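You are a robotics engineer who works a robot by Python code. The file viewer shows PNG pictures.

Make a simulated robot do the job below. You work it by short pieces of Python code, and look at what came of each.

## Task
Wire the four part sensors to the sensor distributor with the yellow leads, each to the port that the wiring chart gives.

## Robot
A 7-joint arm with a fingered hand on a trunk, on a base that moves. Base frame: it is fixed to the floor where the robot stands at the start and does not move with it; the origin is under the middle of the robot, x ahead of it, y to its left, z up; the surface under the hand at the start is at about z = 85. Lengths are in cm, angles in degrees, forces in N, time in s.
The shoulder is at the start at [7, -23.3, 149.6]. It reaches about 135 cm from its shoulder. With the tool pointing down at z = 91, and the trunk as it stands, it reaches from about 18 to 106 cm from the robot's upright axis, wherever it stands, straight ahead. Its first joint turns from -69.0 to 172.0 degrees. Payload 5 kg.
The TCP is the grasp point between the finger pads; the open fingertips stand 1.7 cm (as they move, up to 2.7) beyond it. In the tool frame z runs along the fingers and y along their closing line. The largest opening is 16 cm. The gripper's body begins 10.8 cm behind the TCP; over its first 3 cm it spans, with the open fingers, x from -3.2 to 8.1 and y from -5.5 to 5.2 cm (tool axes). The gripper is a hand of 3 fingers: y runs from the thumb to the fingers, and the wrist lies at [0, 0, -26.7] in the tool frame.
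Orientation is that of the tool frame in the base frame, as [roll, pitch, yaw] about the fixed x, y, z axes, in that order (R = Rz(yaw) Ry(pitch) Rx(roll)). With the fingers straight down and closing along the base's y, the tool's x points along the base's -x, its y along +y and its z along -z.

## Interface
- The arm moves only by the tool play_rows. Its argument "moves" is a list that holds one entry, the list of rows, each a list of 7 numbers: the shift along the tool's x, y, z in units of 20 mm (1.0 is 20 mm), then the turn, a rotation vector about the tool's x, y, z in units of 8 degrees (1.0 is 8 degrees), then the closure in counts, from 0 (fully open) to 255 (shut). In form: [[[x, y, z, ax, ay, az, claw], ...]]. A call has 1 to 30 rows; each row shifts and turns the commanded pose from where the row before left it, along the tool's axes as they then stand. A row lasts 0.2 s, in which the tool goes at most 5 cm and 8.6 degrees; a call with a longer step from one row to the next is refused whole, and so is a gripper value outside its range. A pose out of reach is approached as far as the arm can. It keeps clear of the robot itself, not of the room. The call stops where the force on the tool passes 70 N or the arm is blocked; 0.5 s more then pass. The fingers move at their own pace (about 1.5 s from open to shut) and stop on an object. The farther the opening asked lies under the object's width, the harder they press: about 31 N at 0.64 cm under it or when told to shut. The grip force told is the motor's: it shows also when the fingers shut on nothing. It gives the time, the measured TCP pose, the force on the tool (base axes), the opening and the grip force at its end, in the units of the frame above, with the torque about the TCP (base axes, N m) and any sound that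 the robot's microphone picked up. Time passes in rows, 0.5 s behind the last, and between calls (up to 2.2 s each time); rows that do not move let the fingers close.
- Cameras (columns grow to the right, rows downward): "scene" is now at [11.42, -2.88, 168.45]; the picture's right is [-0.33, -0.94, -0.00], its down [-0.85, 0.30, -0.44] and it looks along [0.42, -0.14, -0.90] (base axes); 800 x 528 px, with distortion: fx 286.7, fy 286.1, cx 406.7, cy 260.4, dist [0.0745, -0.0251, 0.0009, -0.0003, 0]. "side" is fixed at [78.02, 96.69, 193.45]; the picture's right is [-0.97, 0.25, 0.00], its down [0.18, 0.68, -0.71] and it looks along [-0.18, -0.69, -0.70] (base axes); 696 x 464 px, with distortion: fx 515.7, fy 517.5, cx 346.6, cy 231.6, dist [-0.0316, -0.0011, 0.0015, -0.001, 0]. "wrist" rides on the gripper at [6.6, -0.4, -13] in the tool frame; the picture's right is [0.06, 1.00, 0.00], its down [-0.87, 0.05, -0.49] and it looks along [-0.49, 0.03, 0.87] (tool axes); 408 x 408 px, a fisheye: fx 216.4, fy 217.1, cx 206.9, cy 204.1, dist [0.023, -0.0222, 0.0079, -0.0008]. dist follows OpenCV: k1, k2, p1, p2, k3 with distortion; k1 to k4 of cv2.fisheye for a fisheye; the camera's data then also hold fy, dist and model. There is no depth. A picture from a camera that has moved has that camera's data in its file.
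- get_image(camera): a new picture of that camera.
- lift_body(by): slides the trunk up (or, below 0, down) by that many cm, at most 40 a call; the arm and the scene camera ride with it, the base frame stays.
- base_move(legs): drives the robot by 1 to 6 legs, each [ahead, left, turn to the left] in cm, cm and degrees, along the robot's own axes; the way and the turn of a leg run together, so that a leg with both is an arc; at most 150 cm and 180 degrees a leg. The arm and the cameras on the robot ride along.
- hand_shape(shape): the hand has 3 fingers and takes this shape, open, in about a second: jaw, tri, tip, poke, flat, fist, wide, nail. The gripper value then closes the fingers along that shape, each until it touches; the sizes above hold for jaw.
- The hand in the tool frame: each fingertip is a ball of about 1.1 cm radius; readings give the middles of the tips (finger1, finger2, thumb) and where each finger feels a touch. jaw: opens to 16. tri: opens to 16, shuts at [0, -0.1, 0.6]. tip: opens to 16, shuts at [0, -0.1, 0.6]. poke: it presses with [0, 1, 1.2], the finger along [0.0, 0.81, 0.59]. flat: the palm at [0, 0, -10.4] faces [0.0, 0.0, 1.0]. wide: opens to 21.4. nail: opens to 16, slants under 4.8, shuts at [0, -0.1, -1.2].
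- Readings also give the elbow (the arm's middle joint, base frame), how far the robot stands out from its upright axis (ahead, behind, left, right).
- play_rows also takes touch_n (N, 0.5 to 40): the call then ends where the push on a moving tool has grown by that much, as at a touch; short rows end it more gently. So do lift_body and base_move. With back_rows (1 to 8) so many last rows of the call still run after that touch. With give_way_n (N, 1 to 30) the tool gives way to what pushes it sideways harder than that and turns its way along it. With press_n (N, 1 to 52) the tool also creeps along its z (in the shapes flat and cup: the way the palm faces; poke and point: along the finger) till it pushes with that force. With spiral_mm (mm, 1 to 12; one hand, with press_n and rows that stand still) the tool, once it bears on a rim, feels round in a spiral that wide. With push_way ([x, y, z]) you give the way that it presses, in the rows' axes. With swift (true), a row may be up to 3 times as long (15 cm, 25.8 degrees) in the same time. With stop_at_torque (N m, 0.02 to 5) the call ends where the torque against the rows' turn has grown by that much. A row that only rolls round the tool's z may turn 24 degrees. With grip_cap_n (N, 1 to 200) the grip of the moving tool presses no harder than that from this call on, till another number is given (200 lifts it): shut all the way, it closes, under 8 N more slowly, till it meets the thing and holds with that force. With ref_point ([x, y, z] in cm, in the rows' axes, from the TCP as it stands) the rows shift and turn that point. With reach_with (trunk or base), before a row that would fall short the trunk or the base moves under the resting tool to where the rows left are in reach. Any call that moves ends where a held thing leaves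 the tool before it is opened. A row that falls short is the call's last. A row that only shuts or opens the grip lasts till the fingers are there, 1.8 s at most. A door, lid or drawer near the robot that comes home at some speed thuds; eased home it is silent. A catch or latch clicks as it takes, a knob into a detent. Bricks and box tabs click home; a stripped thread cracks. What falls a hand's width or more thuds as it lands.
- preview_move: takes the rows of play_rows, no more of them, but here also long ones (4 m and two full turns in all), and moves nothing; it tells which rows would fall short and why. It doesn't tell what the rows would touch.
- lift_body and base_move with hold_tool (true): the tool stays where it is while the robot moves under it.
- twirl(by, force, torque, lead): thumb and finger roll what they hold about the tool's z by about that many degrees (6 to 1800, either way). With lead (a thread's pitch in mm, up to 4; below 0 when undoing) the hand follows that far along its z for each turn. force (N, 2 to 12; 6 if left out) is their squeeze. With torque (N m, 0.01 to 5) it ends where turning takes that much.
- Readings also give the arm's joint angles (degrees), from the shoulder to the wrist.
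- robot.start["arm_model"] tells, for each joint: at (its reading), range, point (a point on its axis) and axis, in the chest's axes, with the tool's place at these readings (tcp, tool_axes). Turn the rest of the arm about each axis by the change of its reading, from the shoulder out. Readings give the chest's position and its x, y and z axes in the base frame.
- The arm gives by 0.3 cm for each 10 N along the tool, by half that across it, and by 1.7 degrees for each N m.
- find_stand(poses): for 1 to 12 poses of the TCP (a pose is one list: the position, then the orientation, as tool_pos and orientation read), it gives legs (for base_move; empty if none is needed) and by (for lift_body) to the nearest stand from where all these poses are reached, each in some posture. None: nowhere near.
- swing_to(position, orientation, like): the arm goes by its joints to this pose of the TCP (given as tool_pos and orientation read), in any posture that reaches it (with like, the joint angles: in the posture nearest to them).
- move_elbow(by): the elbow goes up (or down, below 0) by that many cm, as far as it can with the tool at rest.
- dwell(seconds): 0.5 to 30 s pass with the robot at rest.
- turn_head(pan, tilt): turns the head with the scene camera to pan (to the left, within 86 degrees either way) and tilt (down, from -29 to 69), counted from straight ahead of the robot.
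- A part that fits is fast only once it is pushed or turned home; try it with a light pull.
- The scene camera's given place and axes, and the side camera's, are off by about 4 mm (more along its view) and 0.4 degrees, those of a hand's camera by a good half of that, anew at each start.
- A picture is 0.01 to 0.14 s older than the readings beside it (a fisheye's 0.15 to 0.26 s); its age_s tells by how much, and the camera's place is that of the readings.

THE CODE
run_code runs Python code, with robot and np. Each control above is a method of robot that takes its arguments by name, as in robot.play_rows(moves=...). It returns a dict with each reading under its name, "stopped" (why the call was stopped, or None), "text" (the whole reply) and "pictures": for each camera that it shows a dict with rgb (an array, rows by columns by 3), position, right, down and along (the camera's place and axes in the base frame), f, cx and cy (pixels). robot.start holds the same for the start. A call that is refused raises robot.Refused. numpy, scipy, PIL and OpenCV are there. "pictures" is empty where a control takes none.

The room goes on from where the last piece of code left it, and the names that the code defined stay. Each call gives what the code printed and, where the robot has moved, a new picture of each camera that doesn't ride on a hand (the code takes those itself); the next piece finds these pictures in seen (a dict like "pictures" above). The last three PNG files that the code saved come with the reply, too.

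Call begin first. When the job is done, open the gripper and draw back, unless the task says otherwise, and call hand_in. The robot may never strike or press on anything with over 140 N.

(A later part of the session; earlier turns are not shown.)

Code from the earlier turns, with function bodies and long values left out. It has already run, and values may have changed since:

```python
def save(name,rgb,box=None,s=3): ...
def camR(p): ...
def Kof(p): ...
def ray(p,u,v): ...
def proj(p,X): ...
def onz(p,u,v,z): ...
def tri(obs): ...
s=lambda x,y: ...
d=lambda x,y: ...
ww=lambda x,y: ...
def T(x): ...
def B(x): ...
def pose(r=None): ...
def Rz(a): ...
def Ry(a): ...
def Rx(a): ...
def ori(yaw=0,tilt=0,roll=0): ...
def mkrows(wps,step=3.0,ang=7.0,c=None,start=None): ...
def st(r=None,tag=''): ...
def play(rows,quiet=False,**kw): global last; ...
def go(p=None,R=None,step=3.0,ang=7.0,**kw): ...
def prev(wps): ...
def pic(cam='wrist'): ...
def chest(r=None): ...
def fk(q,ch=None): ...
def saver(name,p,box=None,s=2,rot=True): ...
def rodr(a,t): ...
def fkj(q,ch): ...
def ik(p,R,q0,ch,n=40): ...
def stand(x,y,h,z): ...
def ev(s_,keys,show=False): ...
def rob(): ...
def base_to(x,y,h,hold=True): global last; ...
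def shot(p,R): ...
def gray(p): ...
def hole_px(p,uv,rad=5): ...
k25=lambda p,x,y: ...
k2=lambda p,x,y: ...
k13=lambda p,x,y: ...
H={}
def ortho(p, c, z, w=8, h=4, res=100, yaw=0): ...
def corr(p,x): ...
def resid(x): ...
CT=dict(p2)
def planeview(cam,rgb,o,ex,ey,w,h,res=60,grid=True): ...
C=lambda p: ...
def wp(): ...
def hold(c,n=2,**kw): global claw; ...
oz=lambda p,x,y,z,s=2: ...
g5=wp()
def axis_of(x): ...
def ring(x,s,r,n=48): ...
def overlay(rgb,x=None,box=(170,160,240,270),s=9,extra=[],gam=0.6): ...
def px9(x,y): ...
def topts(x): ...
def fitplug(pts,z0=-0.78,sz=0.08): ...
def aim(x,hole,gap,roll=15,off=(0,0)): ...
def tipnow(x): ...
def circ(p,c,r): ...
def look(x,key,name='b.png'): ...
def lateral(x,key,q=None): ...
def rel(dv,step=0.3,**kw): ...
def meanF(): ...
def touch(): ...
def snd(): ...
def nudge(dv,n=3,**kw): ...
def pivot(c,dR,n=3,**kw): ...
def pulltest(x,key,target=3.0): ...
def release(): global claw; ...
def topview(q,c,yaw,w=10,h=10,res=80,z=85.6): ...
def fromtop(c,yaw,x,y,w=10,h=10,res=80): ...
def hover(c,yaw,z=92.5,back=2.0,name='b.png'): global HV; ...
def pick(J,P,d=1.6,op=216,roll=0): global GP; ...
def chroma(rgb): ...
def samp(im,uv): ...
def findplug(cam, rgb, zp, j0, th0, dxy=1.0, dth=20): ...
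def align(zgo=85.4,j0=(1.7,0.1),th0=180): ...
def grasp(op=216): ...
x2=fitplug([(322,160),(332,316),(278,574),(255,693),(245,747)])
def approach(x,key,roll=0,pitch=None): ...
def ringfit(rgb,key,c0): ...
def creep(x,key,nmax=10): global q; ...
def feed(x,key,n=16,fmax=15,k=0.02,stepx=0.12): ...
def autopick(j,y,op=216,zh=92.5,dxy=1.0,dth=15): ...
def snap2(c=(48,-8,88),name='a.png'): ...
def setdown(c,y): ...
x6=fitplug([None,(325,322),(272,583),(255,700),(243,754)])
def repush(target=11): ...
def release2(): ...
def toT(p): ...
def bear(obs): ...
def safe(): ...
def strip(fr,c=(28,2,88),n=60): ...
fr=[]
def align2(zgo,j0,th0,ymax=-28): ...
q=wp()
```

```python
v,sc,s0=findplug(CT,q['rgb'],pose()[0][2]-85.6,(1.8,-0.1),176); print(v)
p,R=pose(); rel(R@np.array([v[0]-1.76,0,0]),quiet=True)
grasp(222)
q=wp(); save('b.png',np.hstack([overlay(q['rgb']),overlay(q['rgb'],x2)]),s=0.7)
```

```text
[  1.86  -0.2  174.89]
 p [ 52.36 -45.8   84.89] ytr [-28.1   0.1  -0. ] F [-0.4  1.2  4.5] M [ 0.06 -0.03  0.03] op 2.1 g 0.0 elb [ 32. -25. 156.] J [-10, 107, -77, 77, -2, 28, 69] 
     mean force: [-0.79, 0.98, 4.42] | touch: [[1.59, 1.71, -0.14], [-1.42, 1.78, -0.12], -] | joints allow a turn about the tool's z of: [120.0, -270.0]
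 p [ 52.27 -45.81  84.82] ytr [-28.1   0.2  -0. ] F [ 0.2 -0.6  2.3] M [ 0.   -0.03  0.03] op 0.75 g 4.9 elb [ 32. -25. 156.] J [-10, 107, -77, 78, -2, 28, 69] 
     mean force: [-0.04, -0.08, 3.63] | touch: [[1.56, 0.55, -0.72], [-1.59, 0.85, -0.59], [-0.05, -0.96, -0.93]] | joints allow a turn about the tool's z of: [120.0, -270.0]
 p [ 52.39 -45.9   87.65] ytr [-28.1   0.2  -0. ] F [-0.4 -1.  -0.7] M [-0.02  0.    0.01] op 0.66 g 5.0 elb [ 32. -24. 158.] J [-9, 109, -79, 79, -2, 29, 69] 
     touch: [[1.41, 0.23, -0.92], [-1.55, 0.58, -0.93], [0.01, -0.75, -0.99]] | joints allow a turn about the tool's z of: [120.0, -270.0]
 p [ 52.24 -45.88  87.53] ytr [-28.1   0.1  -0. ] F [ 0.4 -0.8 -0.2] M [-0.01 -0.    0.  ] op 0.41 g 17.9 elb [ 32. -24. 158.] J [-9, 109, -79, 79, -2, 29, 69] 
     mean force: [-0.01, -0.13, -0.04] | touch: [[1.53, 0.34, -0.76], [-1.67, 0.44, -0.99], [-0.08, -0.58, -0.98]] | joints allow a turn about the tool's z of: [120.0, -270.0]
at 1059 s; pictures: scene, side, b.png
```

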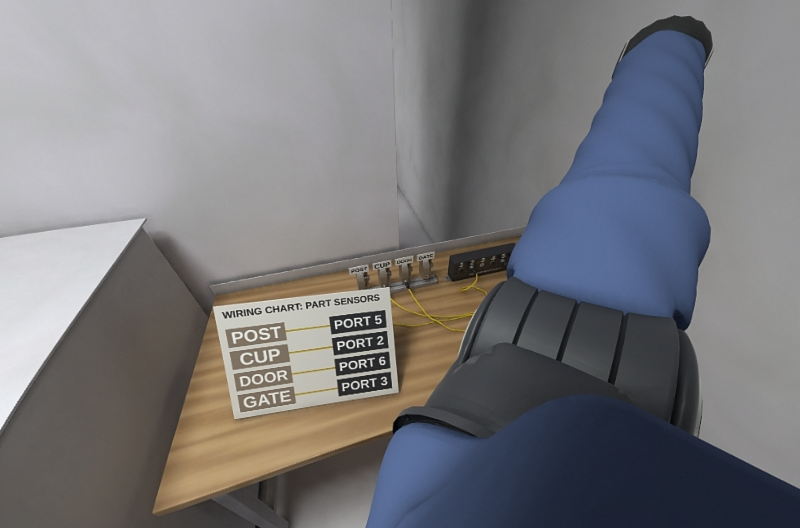

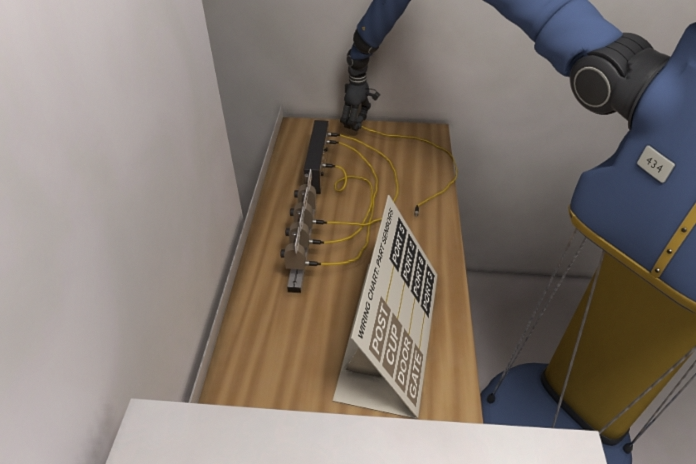

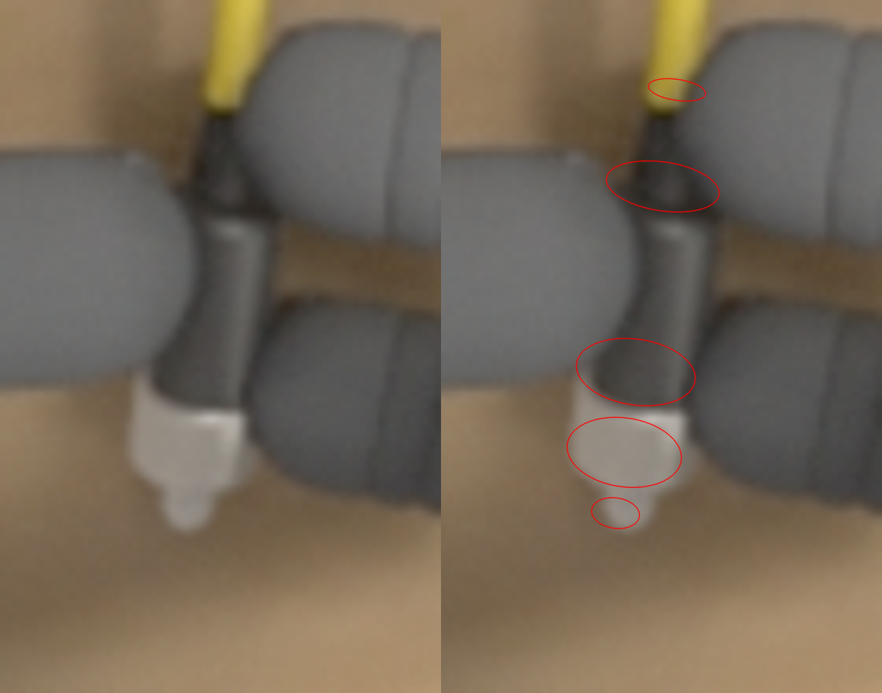

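```python
go([53,-44,99],ori(-25,0),step=1.0,ang=3,quiet=True)
go([56,-36,101],ori(-5,0),step=1.0,ang=3,quiet=True)
go([56,-21,100],ori(3,0,6),step=1.0,ang=3,quiet=True)
go([54.5,-21,94],ori(3,0,12),step=0.8,ang=3)
robot.dwell(seconds=0.5)
q=wp(); save('b.png',np.hstack([overlay(q['rgb']),overlay(q['rgb'],x2)]),s=1); saver('c.png',q,s=1.2)
```

```text
p [ 54.5  -21.12  94.12] ytr [ 3.  -0.3 12. ] F [ 0.2  0.8 -0.4] M [-0.03 -0.04  0.01] op 0.32 g 12.3 elb [ 34. -17. 168.] J [-16, 121, -63, 99, 2, 28, 50] 
     touch: [[1.35, 0.27, -0.49], [-1.65, 0.5, -1.0], [-0.13, -0.62, -1.04]] | joints allow a turn about the tool's z of: [140.0, -240.0]
at 1074 s; pictures: scene, side, b.png, c.png
```

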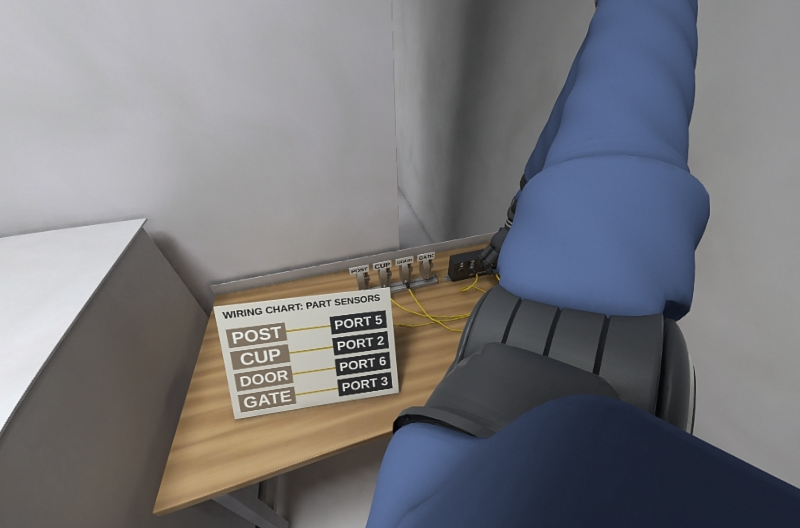

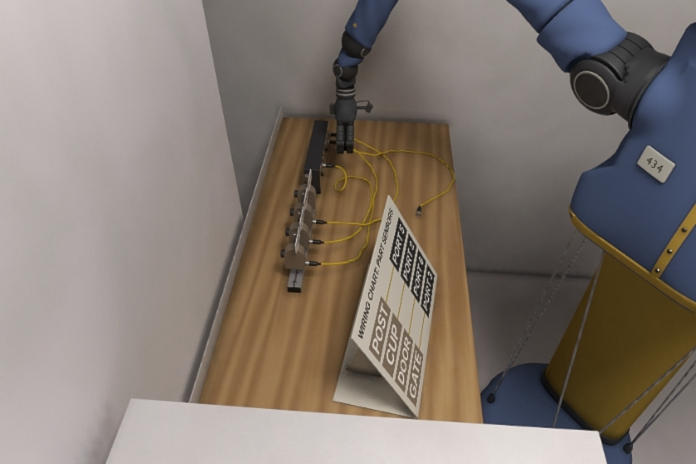

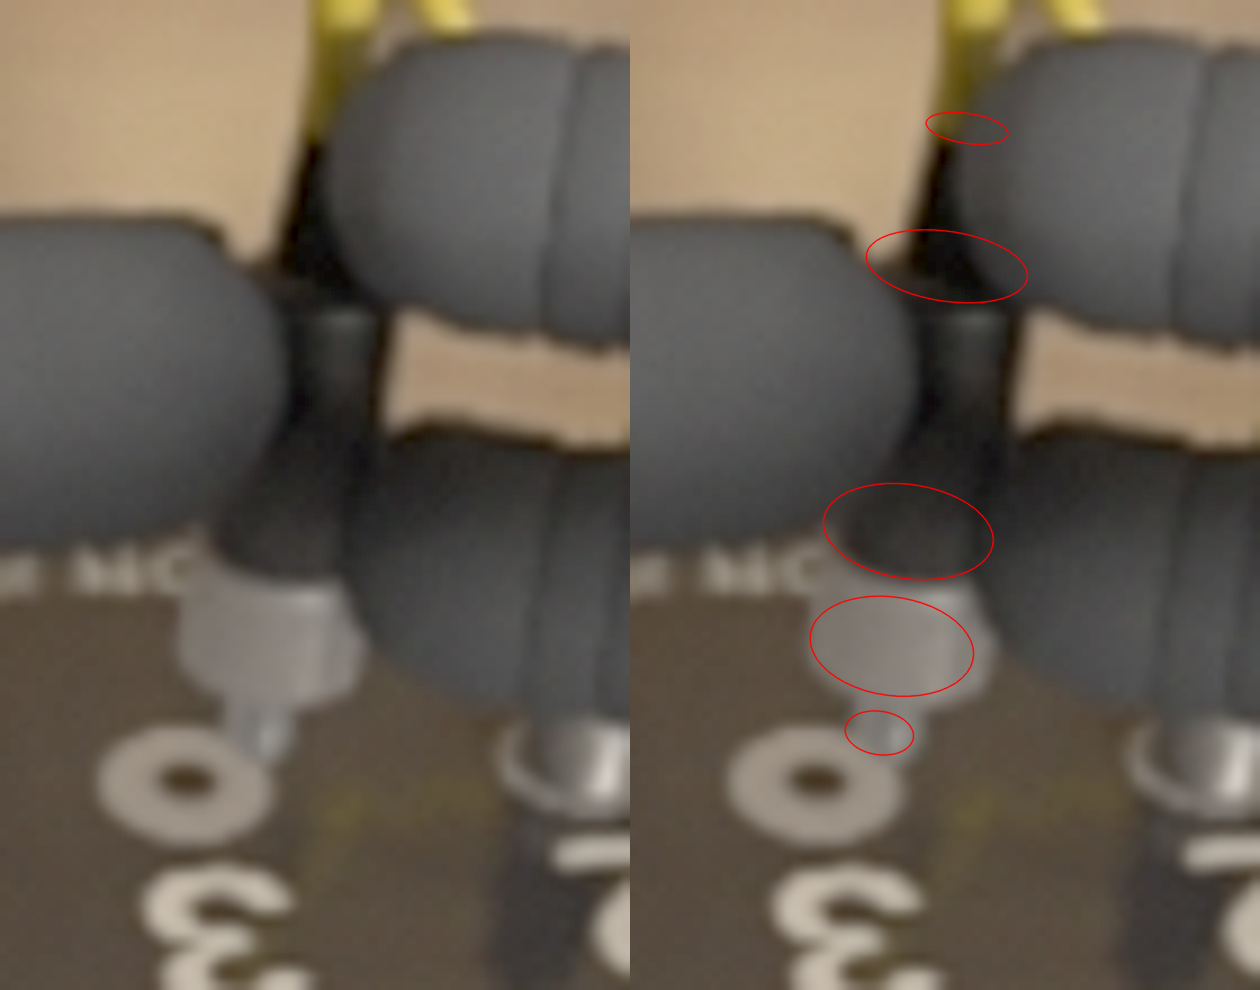

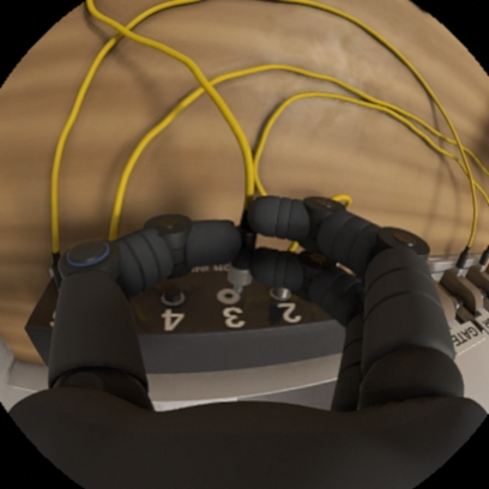

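```python
x7=fitplug([(325,143),(330,315),(282,585),(267,708),(257,770)],z0=-0.74)
H['3']=np.array([61.2,-21.0,91.25])
go(*aim(x7,H['3'],2.5,roll=13),step=0.6,ang=3,touch_n=4)
e,q=approach(x7,'3',13,0)
creep(x7,'3')
save('a.png',np.hstack([overlay(q['rgb']),overlay(q['rgb'],x7)]),s=0.7); saver('c.png',q,s=1.3)
```

```text
plug [-2.29 -0.03 -0.96  2.88 -4.12] tip [-3.14 -0.07 -1.02] axis [-1.   -0.05 -0.07] res [ 1.1  1.3 -2.   0.4 -0.2 -1.4 -0.3 -0.1  0.5  0.7 -0.7 -1. ]
 p [ 55.31 -20.8   90.38] ytr [ 4.  -3.4 13.2] F [ 0.7 -0.2 -0.2] M [0.04 0.   0.02] op 0.32 g 12.4 elb [ 35. -18. 164.] J [-20, 116, -58, 94, -1, 31, 48] 
     touch: [[1.42, 0.25, -0.45], [-1.55, 0.44, -1.07], [-0.1, -0.64, -0.84]] | joints allow a turn about the tool's z of: [140.0, -250.0]
hole px [198.66 256.15] 15 seen hole [ 61.2  -20.96  91.28] hole-tip [ 1.38  0.2  -0.27]
hole px [196.37 253.41] 10 seen hole [ 61.2  -20.95  91.35] hole-tip [ 0.76 -0.11  0.15]
0 ring [ 61.2  -20.97  91.4 ] 21 e [ 0.76 -0.13  0.2 ] F [ 0.13 -0.06  0.4 ]
1 ring [ 61.2  -20.9   91.25] 18 e [ 0.53 -0.07  0.07] F [0.27 0.19 0.13]
2 ring [ 61.2  -20.96  91.23] 16 e [0.49 0.07 0.01] F [ 0.4   0.01 -0.15]
3 ring [ 61.2  -20.92  91.31] 15 e [ 0.36 -0.02  0.01] F [-0.08  0.32 -0.33]
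4 ring [ 61.2  -20.94  91.31] 17 e [0.2  0.   0.03] F [ 0.06  0.09 -0.07]
5 ring [ 61.2  -20.92  91.32] 14 e [ 0.1   0.05 -0.02] F [ 0.11 -0.08 -0.2 ]
6 ring [ 61.2  -20.98  91.52] 14 e [-0.17 -0.05  0.24] F [-0.6   0.8   1.16]
7 ring [ 61.2  -21.    91.28] 12 e [-0.06  0.05 -0.1 ] F [-2.05  0.42 -1.28]
at 1089 s; pictures: scene, side, a.png, c.png
```

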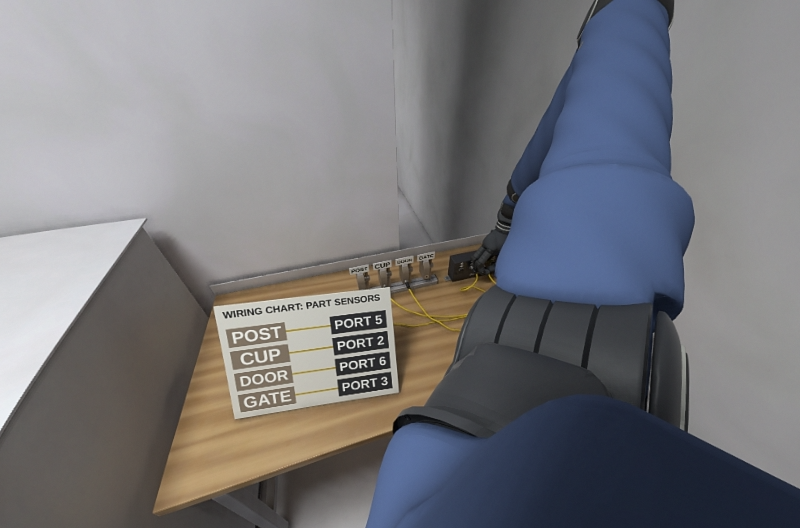

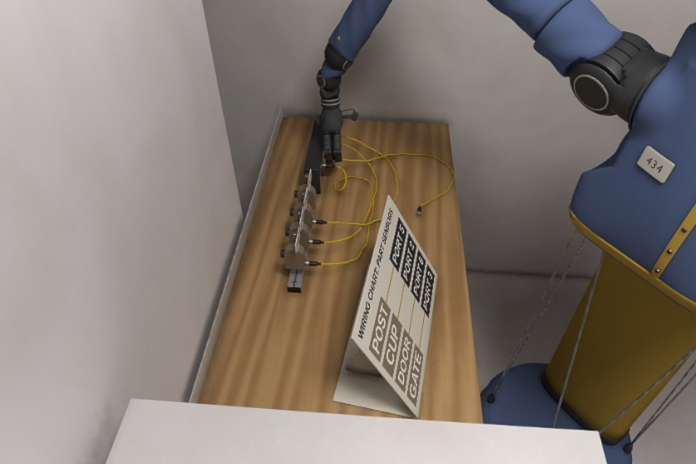

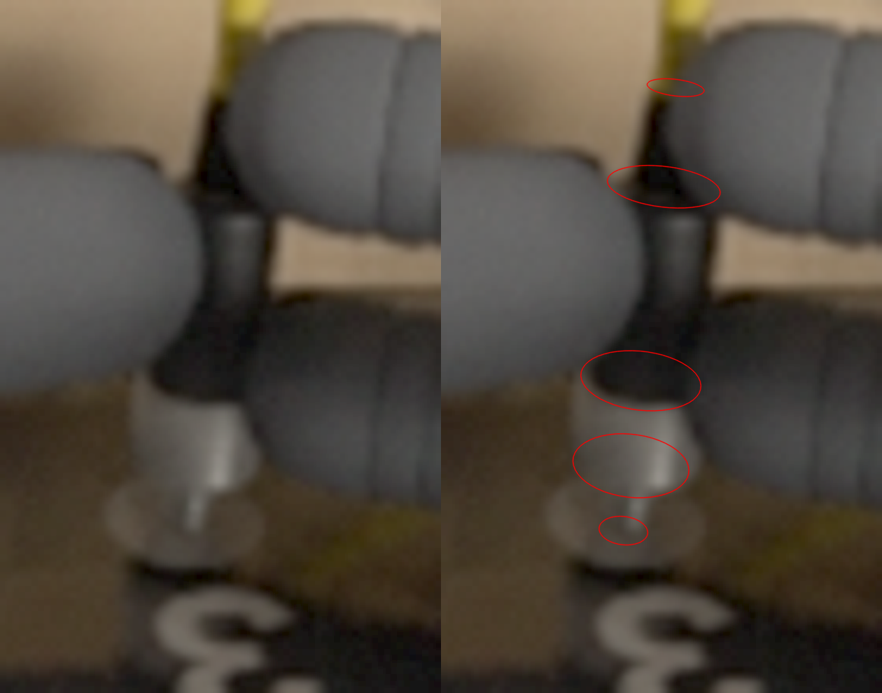

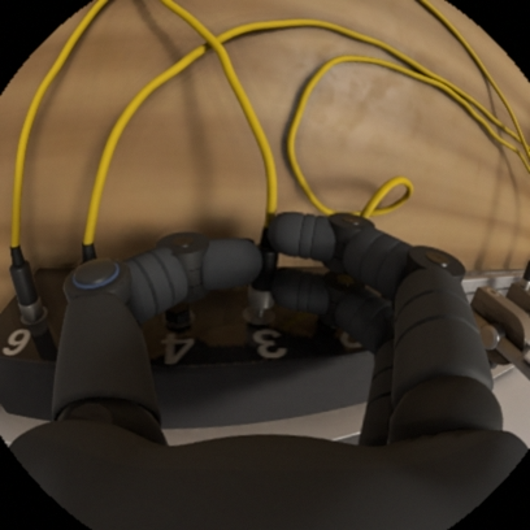

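```python
import inspect
st()
print(x7, H)
```

```text
 p [ 58.05 -20.94  90.59] ytr [ 3.5 -3.4 13.1] F [-2.4  0.7 -0.7] M [0.01 0.03 0.03] op 0.21 g 18.0 elb [ 36. -18. 163.] J [-22, 116, -55, 91, -3, 34, 49] 
     mean force: [-1.81, 1.05, -1.28] | touch: [[1.39, 0.31, -0.5], [-1.63, 0.44, -1.03], [-0.18, -0.6, -0.74]] | joints allow a turn about the tool's z of: [140.0, -250.0]
[-2.29 -0.03 -0.96  2.88 -4.12] {'2': array([ 61.18, -16.42,  91.1 ]), '3': array([ 61.2 , -21.  ,  91.25]), '5': array([ 61.47, -29.75,  90.93]), '6': array([ 61.2, -34.1,  91.2]), 'GATE': array([61.18,  1.8 , 91.1 ]), 'DOOR': array([61.2 ,  9.86, 91.2 ]), 'CUP': array([61.18, 17.91, 91.1 ]), 'POST': array([61.2 , 25.95, 91.05])}
at 1089 s; pictures: none, as the robot has not moved
```

```python
ok=feed(x7,'3'); print(ok)
robot.dwell(seconds=0.5); q=wp(); save('a.png',q['rgb'],s=2)
```

```text
0 F [-3.3  0.7 -0.8] d [0.31 0.   0.09] My -0.01 op 0.21 tz [-0.49, -0.99, -0.71] []
1 F [-3.3  0.5 -0.9] d [0.31 0.   0.08] My -0.05 op 0.21 tz [-0.48, -1.04, -0.66] []
2 F [-4.8  0.9 -0.4] d [0.18 0.01 0.12] My -0.01 op 0.21 tz [-0.51, -0.98, -0.69] []
3 F [-6.7  0.8 -0.1] d [ 0.37 -0.05  0.04] My -0.07 op 0.21 tz [-0.52, -0.98, -0.78] []
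4 F [-7.7 -0.2  0.3] d [0.51 0.1  0.08] My -0.06 op 0.21 tz [-0.45, -1.0, -0.88] []
5 F [-8.9  0.5  0.2] d [0.55 0.1  0.07] My -0.08 op 0.21 tz [-0.49, -0.99, -0.82] []
6 F [-10.5   0.7   1. ] d [0.43 0.16 0.01] My -0.09 op 0.21 tz [-0.51, -1.01, -0.75] []
7 F [-9.4  0.5  1. ] d [0.78 0.02 0.11] My -0.08 op 0.21 tz [-0.4, -0.98, -0.84] []
8 F [-8.9  1.  -0.3] d [0.89 0.07 0.06] My -0.09 op 0.2 tz [-0.45, -0.96, -0.69] ['heard: snap']
9 F [-10.5  -0.4   0.6] d [0.96 0.13 0.09] My -0.08 op 0.2 tz [-0.5, -0.99, -0.66] []
10 F [-12.1  -0.8   1.3] d [0.97 0.13 0.08] My -0.11 op 0.2 tz [-0.52, -1.05, -0.66] []
True
at 1099 s; pictures: scene, side, a.png
```

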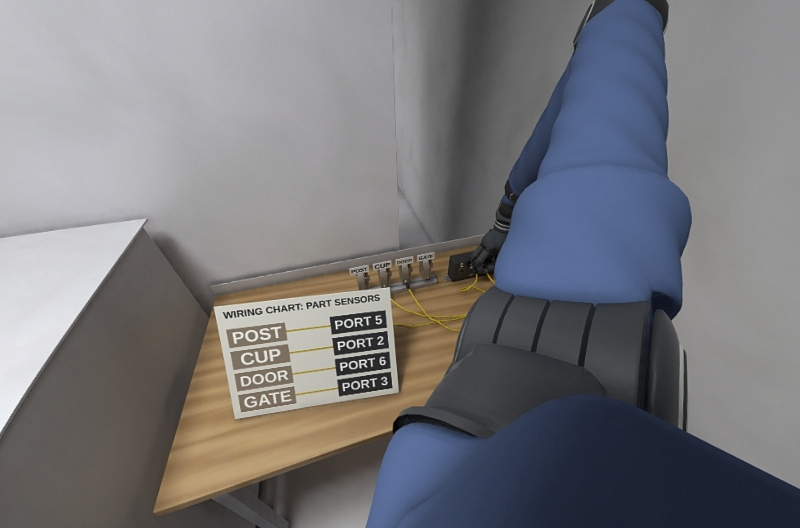

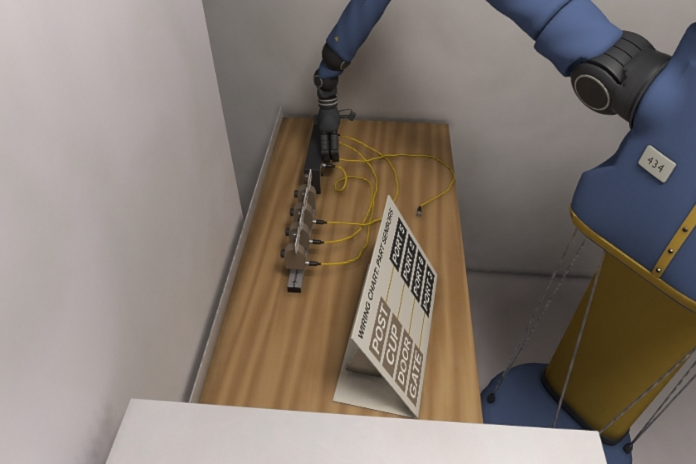

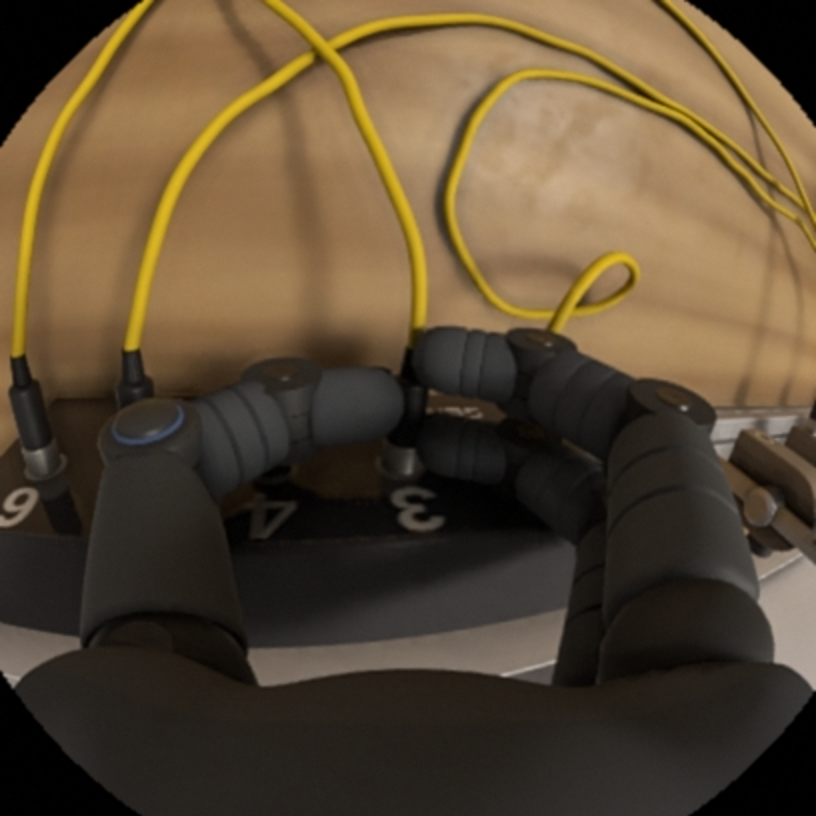

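```python
F=pulltest(x7,'3'); repush()
robot.dwell(seconds=0.5); q=wp(); save('a.png',q['rgb'],s=2)
```

```text
0 F [-9.28 -0.23  1.37] tip-hole [0.96 0.12 0.09] []
1 F [-6.01  0.18 -0.87] tip-hole [0.95 0.12 0.13] []
2 F [-0.62 -0.79 -0.4 ] tip-hole [0.94 0.12 0.14] []
3 F [ 1.05 -0.87 -0.33] tip-hole [0.94 0.13 0.14] []
4 F [ 3.69 -1.63 -0.53] tip-hole [1.04 0.13 0.13] []
repush [-12.23   0.83   0.95]
relaxed [-2.39  0.16 -0.73]
at 1110 s; pictures: scene, side, a.png
```

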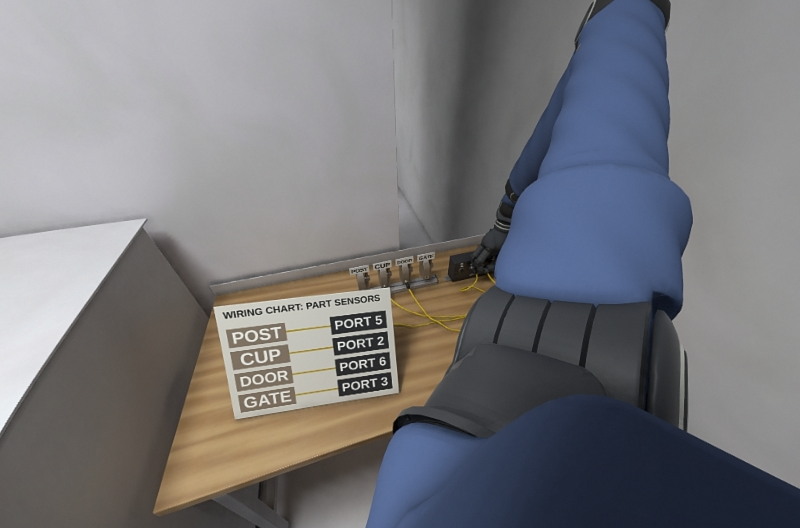

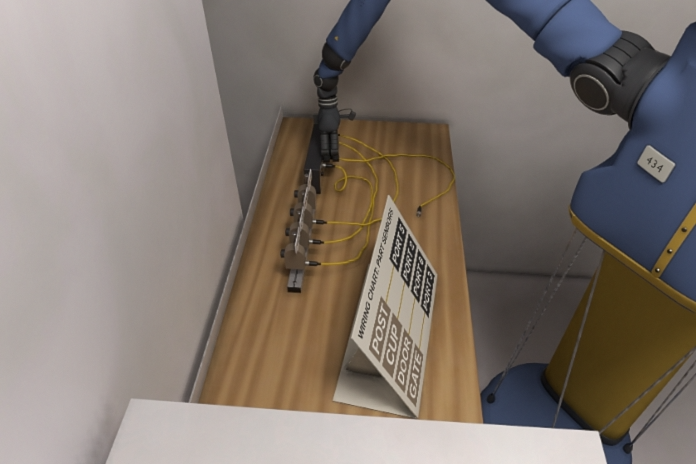

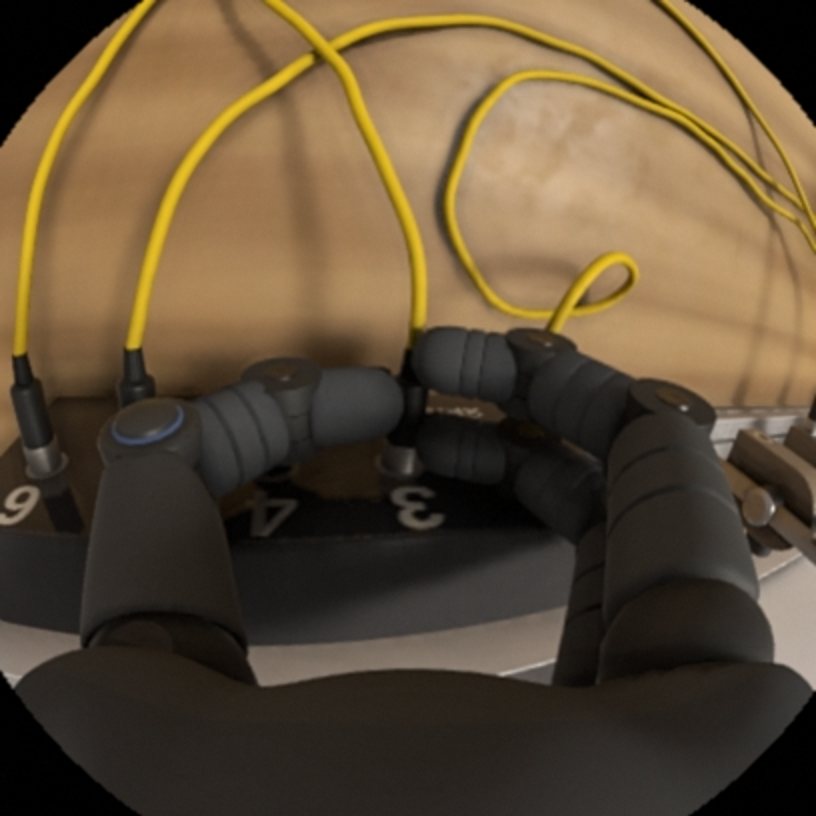

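```python
release2()
p,R=pose(); go([p[0]-1,p[1],101],ori(0,0),step=1.5,ang=4)
robot.dwell(seconds=0.5); q=wp(); save('b.png',q['rgb'],s=2)
s2,hd=snap2((35,-8,86))
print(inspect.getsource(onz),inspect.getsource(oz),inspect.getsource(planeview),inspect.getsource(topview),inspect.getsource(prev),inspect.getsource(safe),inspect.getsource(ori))
print(rob())
```

```text
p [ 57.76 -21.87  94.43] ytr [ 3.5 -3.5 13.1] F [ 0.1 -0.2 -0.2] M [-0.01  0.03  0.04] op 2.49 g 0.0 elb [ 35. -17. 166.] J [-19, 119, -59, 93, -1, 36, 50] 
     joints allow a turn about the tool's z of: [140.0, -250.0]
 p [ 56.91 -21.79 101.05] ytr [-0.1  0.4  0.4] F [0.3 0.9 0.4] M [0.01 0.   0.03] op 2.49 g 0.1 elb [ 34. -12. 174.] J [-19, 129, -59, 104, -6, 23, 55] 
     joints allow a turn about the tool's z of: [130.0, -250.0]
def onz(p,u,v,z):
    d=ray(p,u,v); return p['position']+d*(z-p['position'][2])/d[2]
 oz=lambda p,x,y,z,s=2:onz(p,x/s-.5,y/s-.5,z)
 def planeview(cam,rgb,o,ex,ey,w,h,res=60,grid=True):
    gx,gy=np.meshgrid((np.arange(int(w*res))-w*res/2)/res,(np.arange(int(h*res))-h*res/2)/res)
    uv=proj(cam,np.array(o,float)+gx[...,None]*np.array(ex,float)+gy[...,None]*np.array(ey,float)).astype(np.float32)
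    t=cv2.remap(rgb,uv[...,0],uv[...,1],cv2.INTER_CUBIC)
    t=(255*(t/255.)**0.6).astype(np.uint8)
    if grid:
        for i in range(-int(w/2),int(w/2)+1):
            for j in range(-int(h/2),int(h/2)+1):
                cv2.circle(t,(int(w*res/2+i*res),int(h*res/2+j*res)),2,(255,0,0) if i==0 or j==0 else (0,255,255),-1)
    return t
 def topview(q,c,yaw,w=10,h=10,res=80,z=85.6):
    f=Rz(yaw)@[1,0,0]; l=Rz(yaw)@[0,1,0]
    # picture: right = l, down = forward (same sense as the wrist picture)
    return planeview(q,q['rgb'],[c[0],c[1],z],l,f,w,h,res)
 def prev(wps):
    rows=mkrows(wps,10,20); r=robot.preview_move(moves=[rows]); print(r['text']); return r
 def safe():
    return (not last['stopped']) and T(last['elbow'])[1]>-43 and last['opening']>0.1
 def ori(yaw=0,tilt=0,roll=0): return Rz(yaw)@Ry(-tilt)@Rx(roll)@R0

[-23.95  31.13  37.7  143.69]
at 1116 s; pictures: scene, side, b.png, a.png
```

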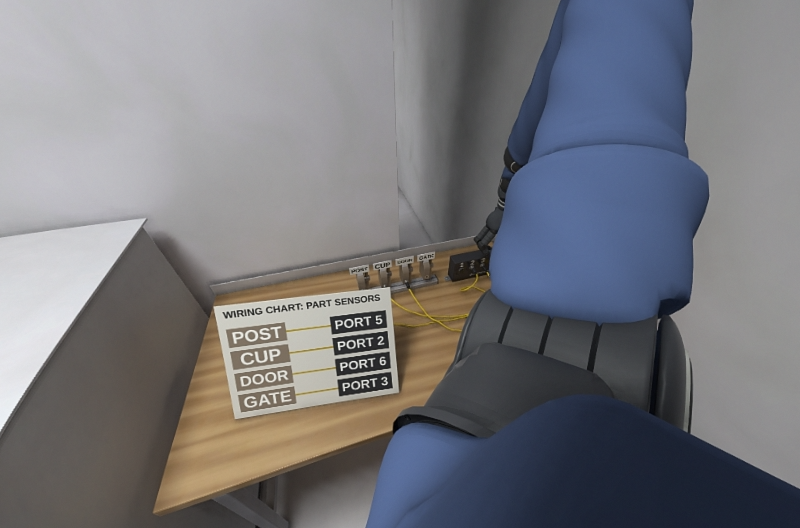

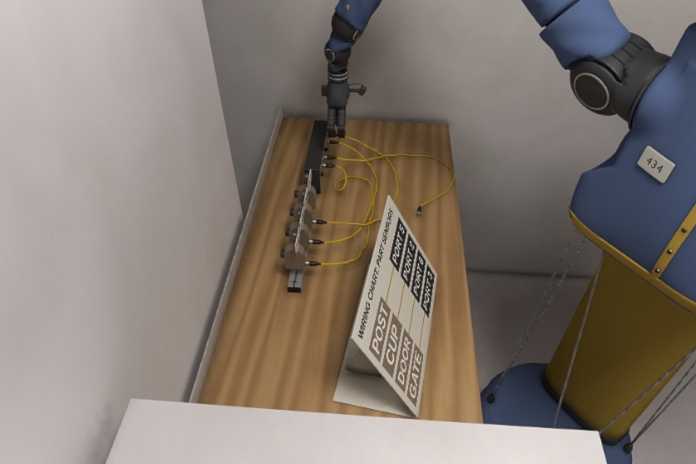

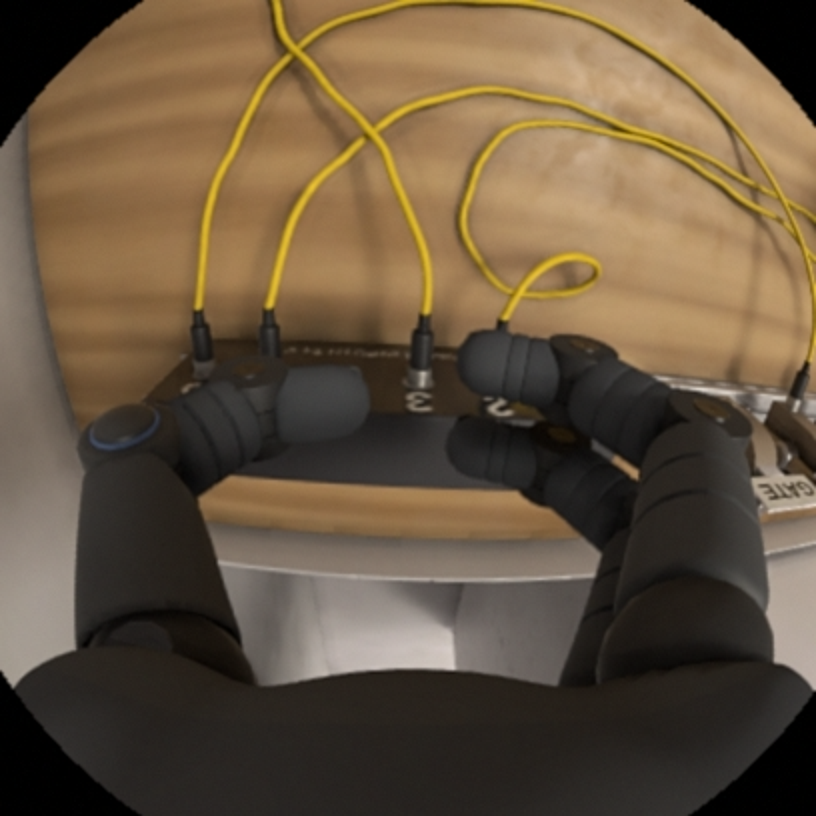

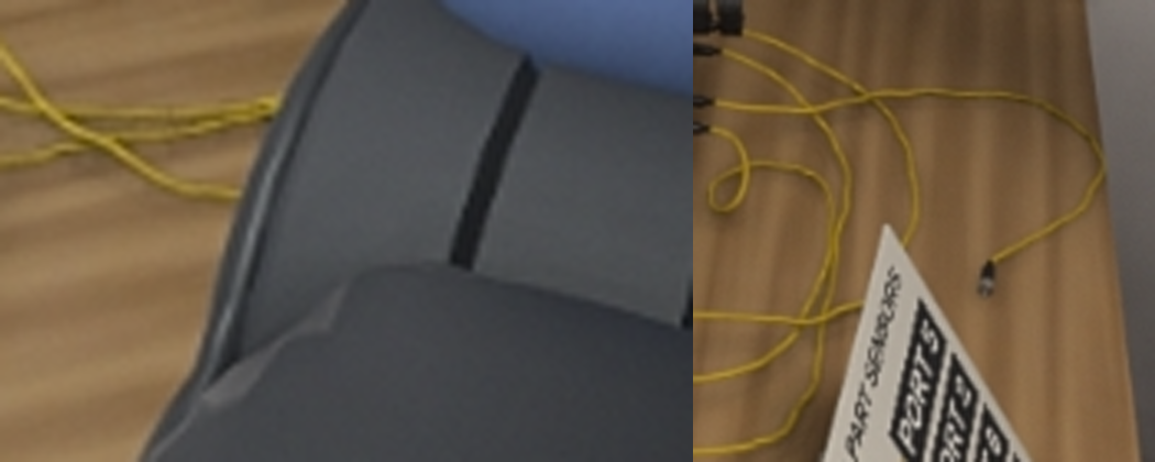

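```python
u,v=proj(s2,(35,-8,86)).astype(int)
def sp(x,y): return ((x/1.1-630)/3-0.5+u-70,(y/1.1)/3-0.5+v-70)
for xy in ((991,263),(985,296),(1103,165),(915,200)):
    print(xy,onz(s2,*sp(*xy),85.5))
r=prev([([42,-12,101],ori(30,0)),([30,-5,96],ori(85,0)),([30,-3,85],ori(85,0))])
```

```text
(991, 263) [28.99 -5.04 85.5 ]
(985, 296) [29.69 -0.41 85.5 ]
(1103, 165) [ 17.21 -20.73  85.5 ]
(915, 200) [ 36.21 -13.82  85.5 ]
every row is in reach
fingertips at the last pose, as now bent (base frame): [[24.6, -12.9, 86.2], [25.8, -10.1, 86.2], [29.6, -13.4, 86.3]]
at 1116 s; pictures: scene, side
```

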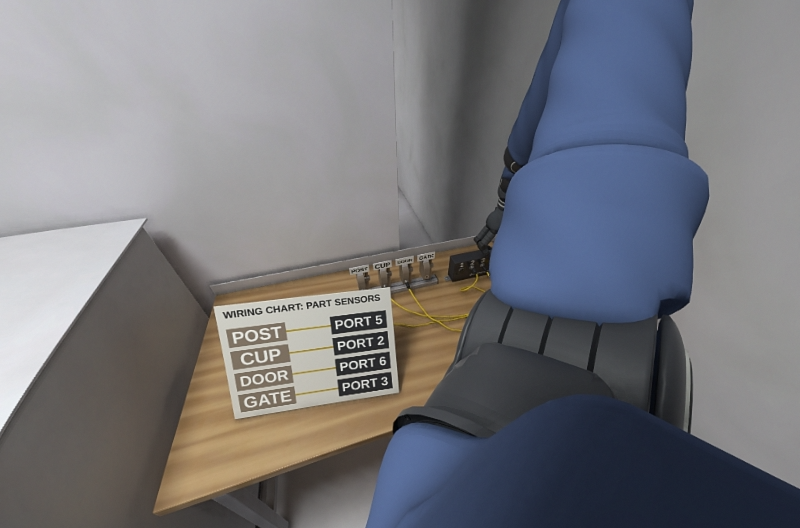

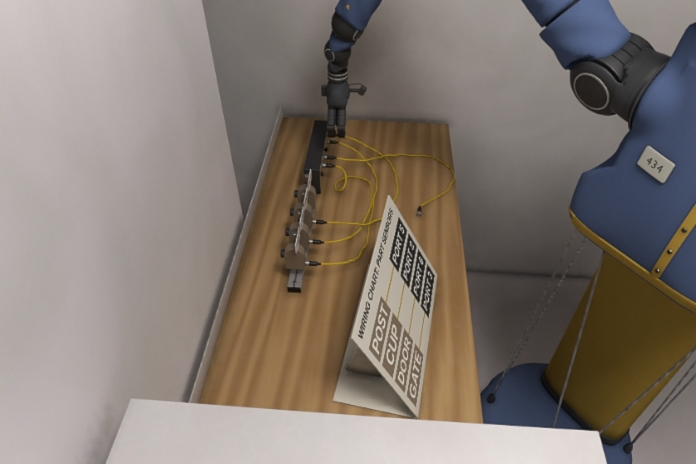

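```python
go([42,-12,101],ori(30,0),step=2.5,ang=6)
if safe():
    go([33,-7,98],ori(65,0),step=2.5,ang=6)
if safe():
    q=hover((29.3,-3),82)
    save('a.png',q['rgb'],s=2)
```

```text
p [ 41.77 -12.07 101.15] ytr [30.3 -0.1 -0.3] F [0.5 0.1 0.4] M [0.02 0.03 0.01] op 2.49 g 0.0 elb [ 33.  -6. 179.] J [-20, 137, -62, 126, 0, 6, 28] 
     joints allow a turn about the tool's z of: [150.0, -200.0]
 p [33.16 -7.03 97.84] ytr [65.  -0.1 -0.1] F [-0.4 -0.4  0.4] M [ 0.01  0.06 -0.02] op 2.49 g 0.1 elb [ 35.  -6. 177.] J [-24, 135, -61, 137, 3, -7, -7] 
     joints allow a turn about the tool's z of: [180.0, -160.0]
 p [29.1  -4.78 92.54] ytr [81.9  0.3  0.4] F [-0.3  0.1  0.8] M [0.02 0.02 0.01] op 2.49 g 0.1 elb [ 38.  -9. 170.] J [-29, 128, -57, 138, 2, -16, -25] 
     joints allow a turn about the tool's z of: [190.0, -140.0]
at 1121 s; pictures: scene, side, b.png, a.png
```

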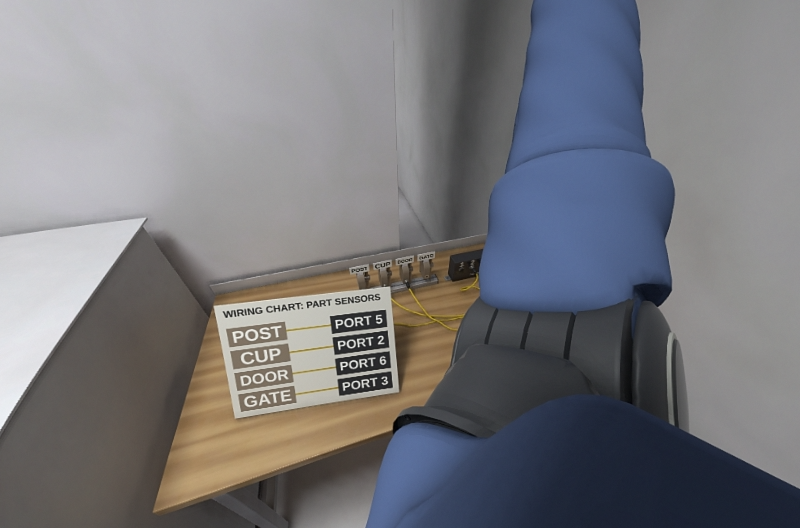

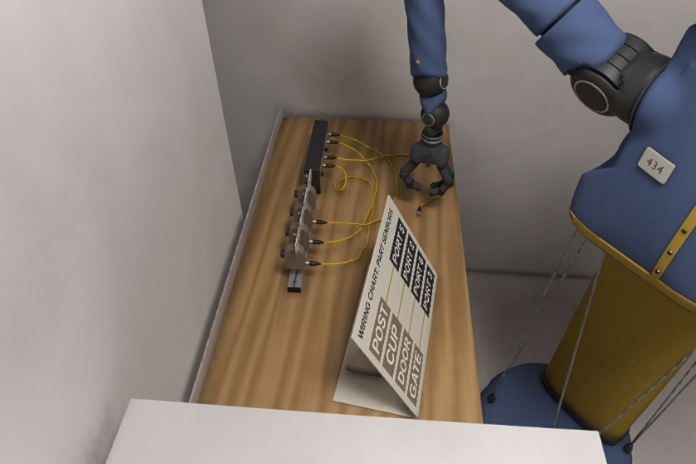

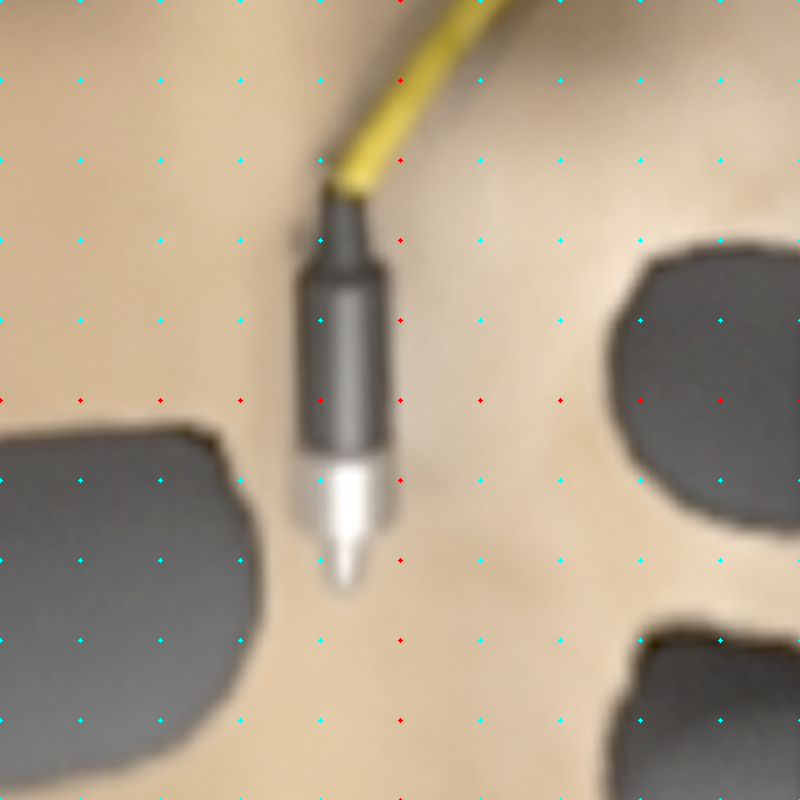

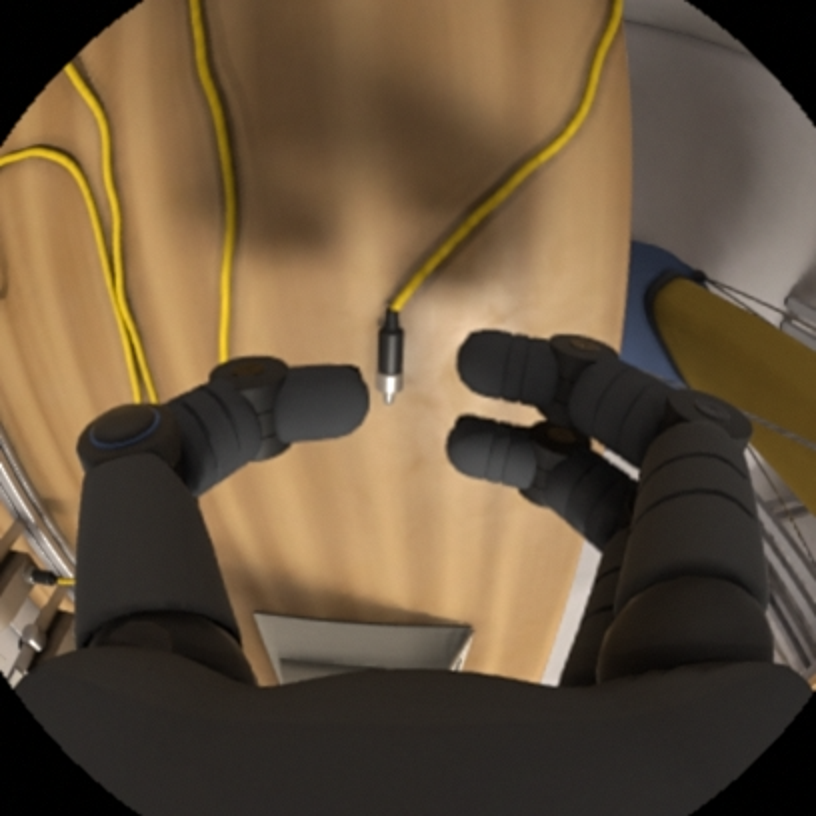

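```python
j=np.array([29.3,-3,0])-0.68*(Rz(82)@[0,1,0])-2.6*(Rz(82)@[1,0,0]); print(j)
hold(216,2,quiet=True)
ok=autopick(j[:2],82,dth=10); print(ok)
robot.dwell(seconds=0.5); q=wp(); save('a.png',q['rgb'],s=2); save('b.png',overlay(q['rgb'],x6),s=1)
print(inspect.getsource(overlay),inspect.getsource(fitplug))
```

```text
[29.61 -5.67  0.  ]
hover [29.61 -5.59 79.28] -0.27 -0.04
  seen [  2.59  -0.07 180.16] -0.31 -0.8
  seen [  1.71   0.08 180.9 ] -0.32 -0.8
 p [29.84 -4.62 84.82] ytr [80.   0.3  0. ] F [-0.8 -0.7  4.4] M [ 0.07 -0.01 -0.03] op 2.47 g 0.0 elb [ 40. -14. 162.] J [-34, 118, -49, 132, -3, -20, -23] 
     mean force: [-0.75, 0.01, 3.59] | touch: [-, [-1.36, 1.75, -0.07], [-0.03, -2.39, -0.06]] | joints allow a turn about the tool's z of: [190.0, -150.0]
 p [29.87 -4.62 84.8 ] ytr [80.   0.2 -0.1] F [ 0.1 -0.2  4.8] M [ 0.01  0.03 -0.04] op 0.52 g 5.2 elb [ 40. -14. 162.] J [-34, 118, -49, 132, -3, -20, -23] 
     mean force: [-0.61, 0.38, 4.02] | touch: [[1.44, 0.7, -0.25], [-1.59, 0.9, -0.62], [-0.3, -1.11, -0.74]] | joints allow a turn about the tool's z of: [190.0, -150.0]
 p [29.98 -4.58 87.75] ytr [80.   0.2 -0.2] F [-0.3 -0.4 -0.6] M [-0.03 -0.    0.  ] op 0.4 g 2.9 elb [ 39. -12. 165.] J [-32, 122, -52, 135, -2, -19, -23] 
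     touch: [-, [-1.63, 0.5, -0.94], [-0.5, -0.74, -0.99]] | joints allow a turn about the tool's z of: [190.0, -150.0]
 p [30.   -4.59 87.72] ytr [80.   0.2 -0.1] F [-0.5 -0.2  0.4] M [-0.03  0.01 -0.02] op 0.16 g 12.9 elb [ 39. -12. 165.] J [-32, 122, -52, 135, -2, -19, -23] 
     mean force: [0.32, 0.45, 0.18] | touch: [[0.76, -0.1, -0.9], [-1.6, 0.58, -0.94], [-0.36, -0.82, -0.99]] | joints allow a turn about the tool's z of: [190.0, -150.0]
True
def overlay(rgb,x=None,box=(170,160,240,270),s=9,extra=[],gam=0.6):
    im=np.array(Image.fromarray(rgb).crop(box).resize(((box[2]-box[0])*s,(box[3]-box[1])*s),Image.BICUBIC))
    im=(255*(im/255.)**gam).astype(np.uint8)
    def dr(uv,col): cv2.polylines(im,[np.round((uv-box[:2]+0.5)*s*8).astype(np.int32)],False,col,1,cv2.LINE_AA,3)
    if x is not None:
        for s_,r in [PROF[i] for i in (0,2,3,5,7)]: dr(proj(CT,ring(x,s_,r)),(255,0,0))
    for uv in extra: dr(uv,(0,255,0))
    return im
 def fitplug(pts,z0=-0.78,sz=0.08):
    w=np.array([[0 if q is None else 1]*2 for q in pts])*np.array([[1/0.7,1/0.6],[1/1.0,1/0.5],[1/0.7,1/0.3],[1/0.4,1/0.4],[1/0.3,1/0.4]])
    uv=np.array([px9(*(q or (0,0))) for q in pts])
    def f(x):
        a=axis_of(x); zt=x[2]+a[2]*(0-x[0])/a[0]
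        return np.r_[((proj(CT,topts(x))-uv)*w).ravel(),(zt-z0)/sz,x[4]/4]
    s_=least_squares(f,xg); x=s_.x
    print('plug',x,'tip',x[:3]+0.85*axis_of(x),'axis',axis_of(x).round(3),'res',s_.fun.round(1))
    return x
at 1139 s; pictures: scene, side, a.png, b.png
```

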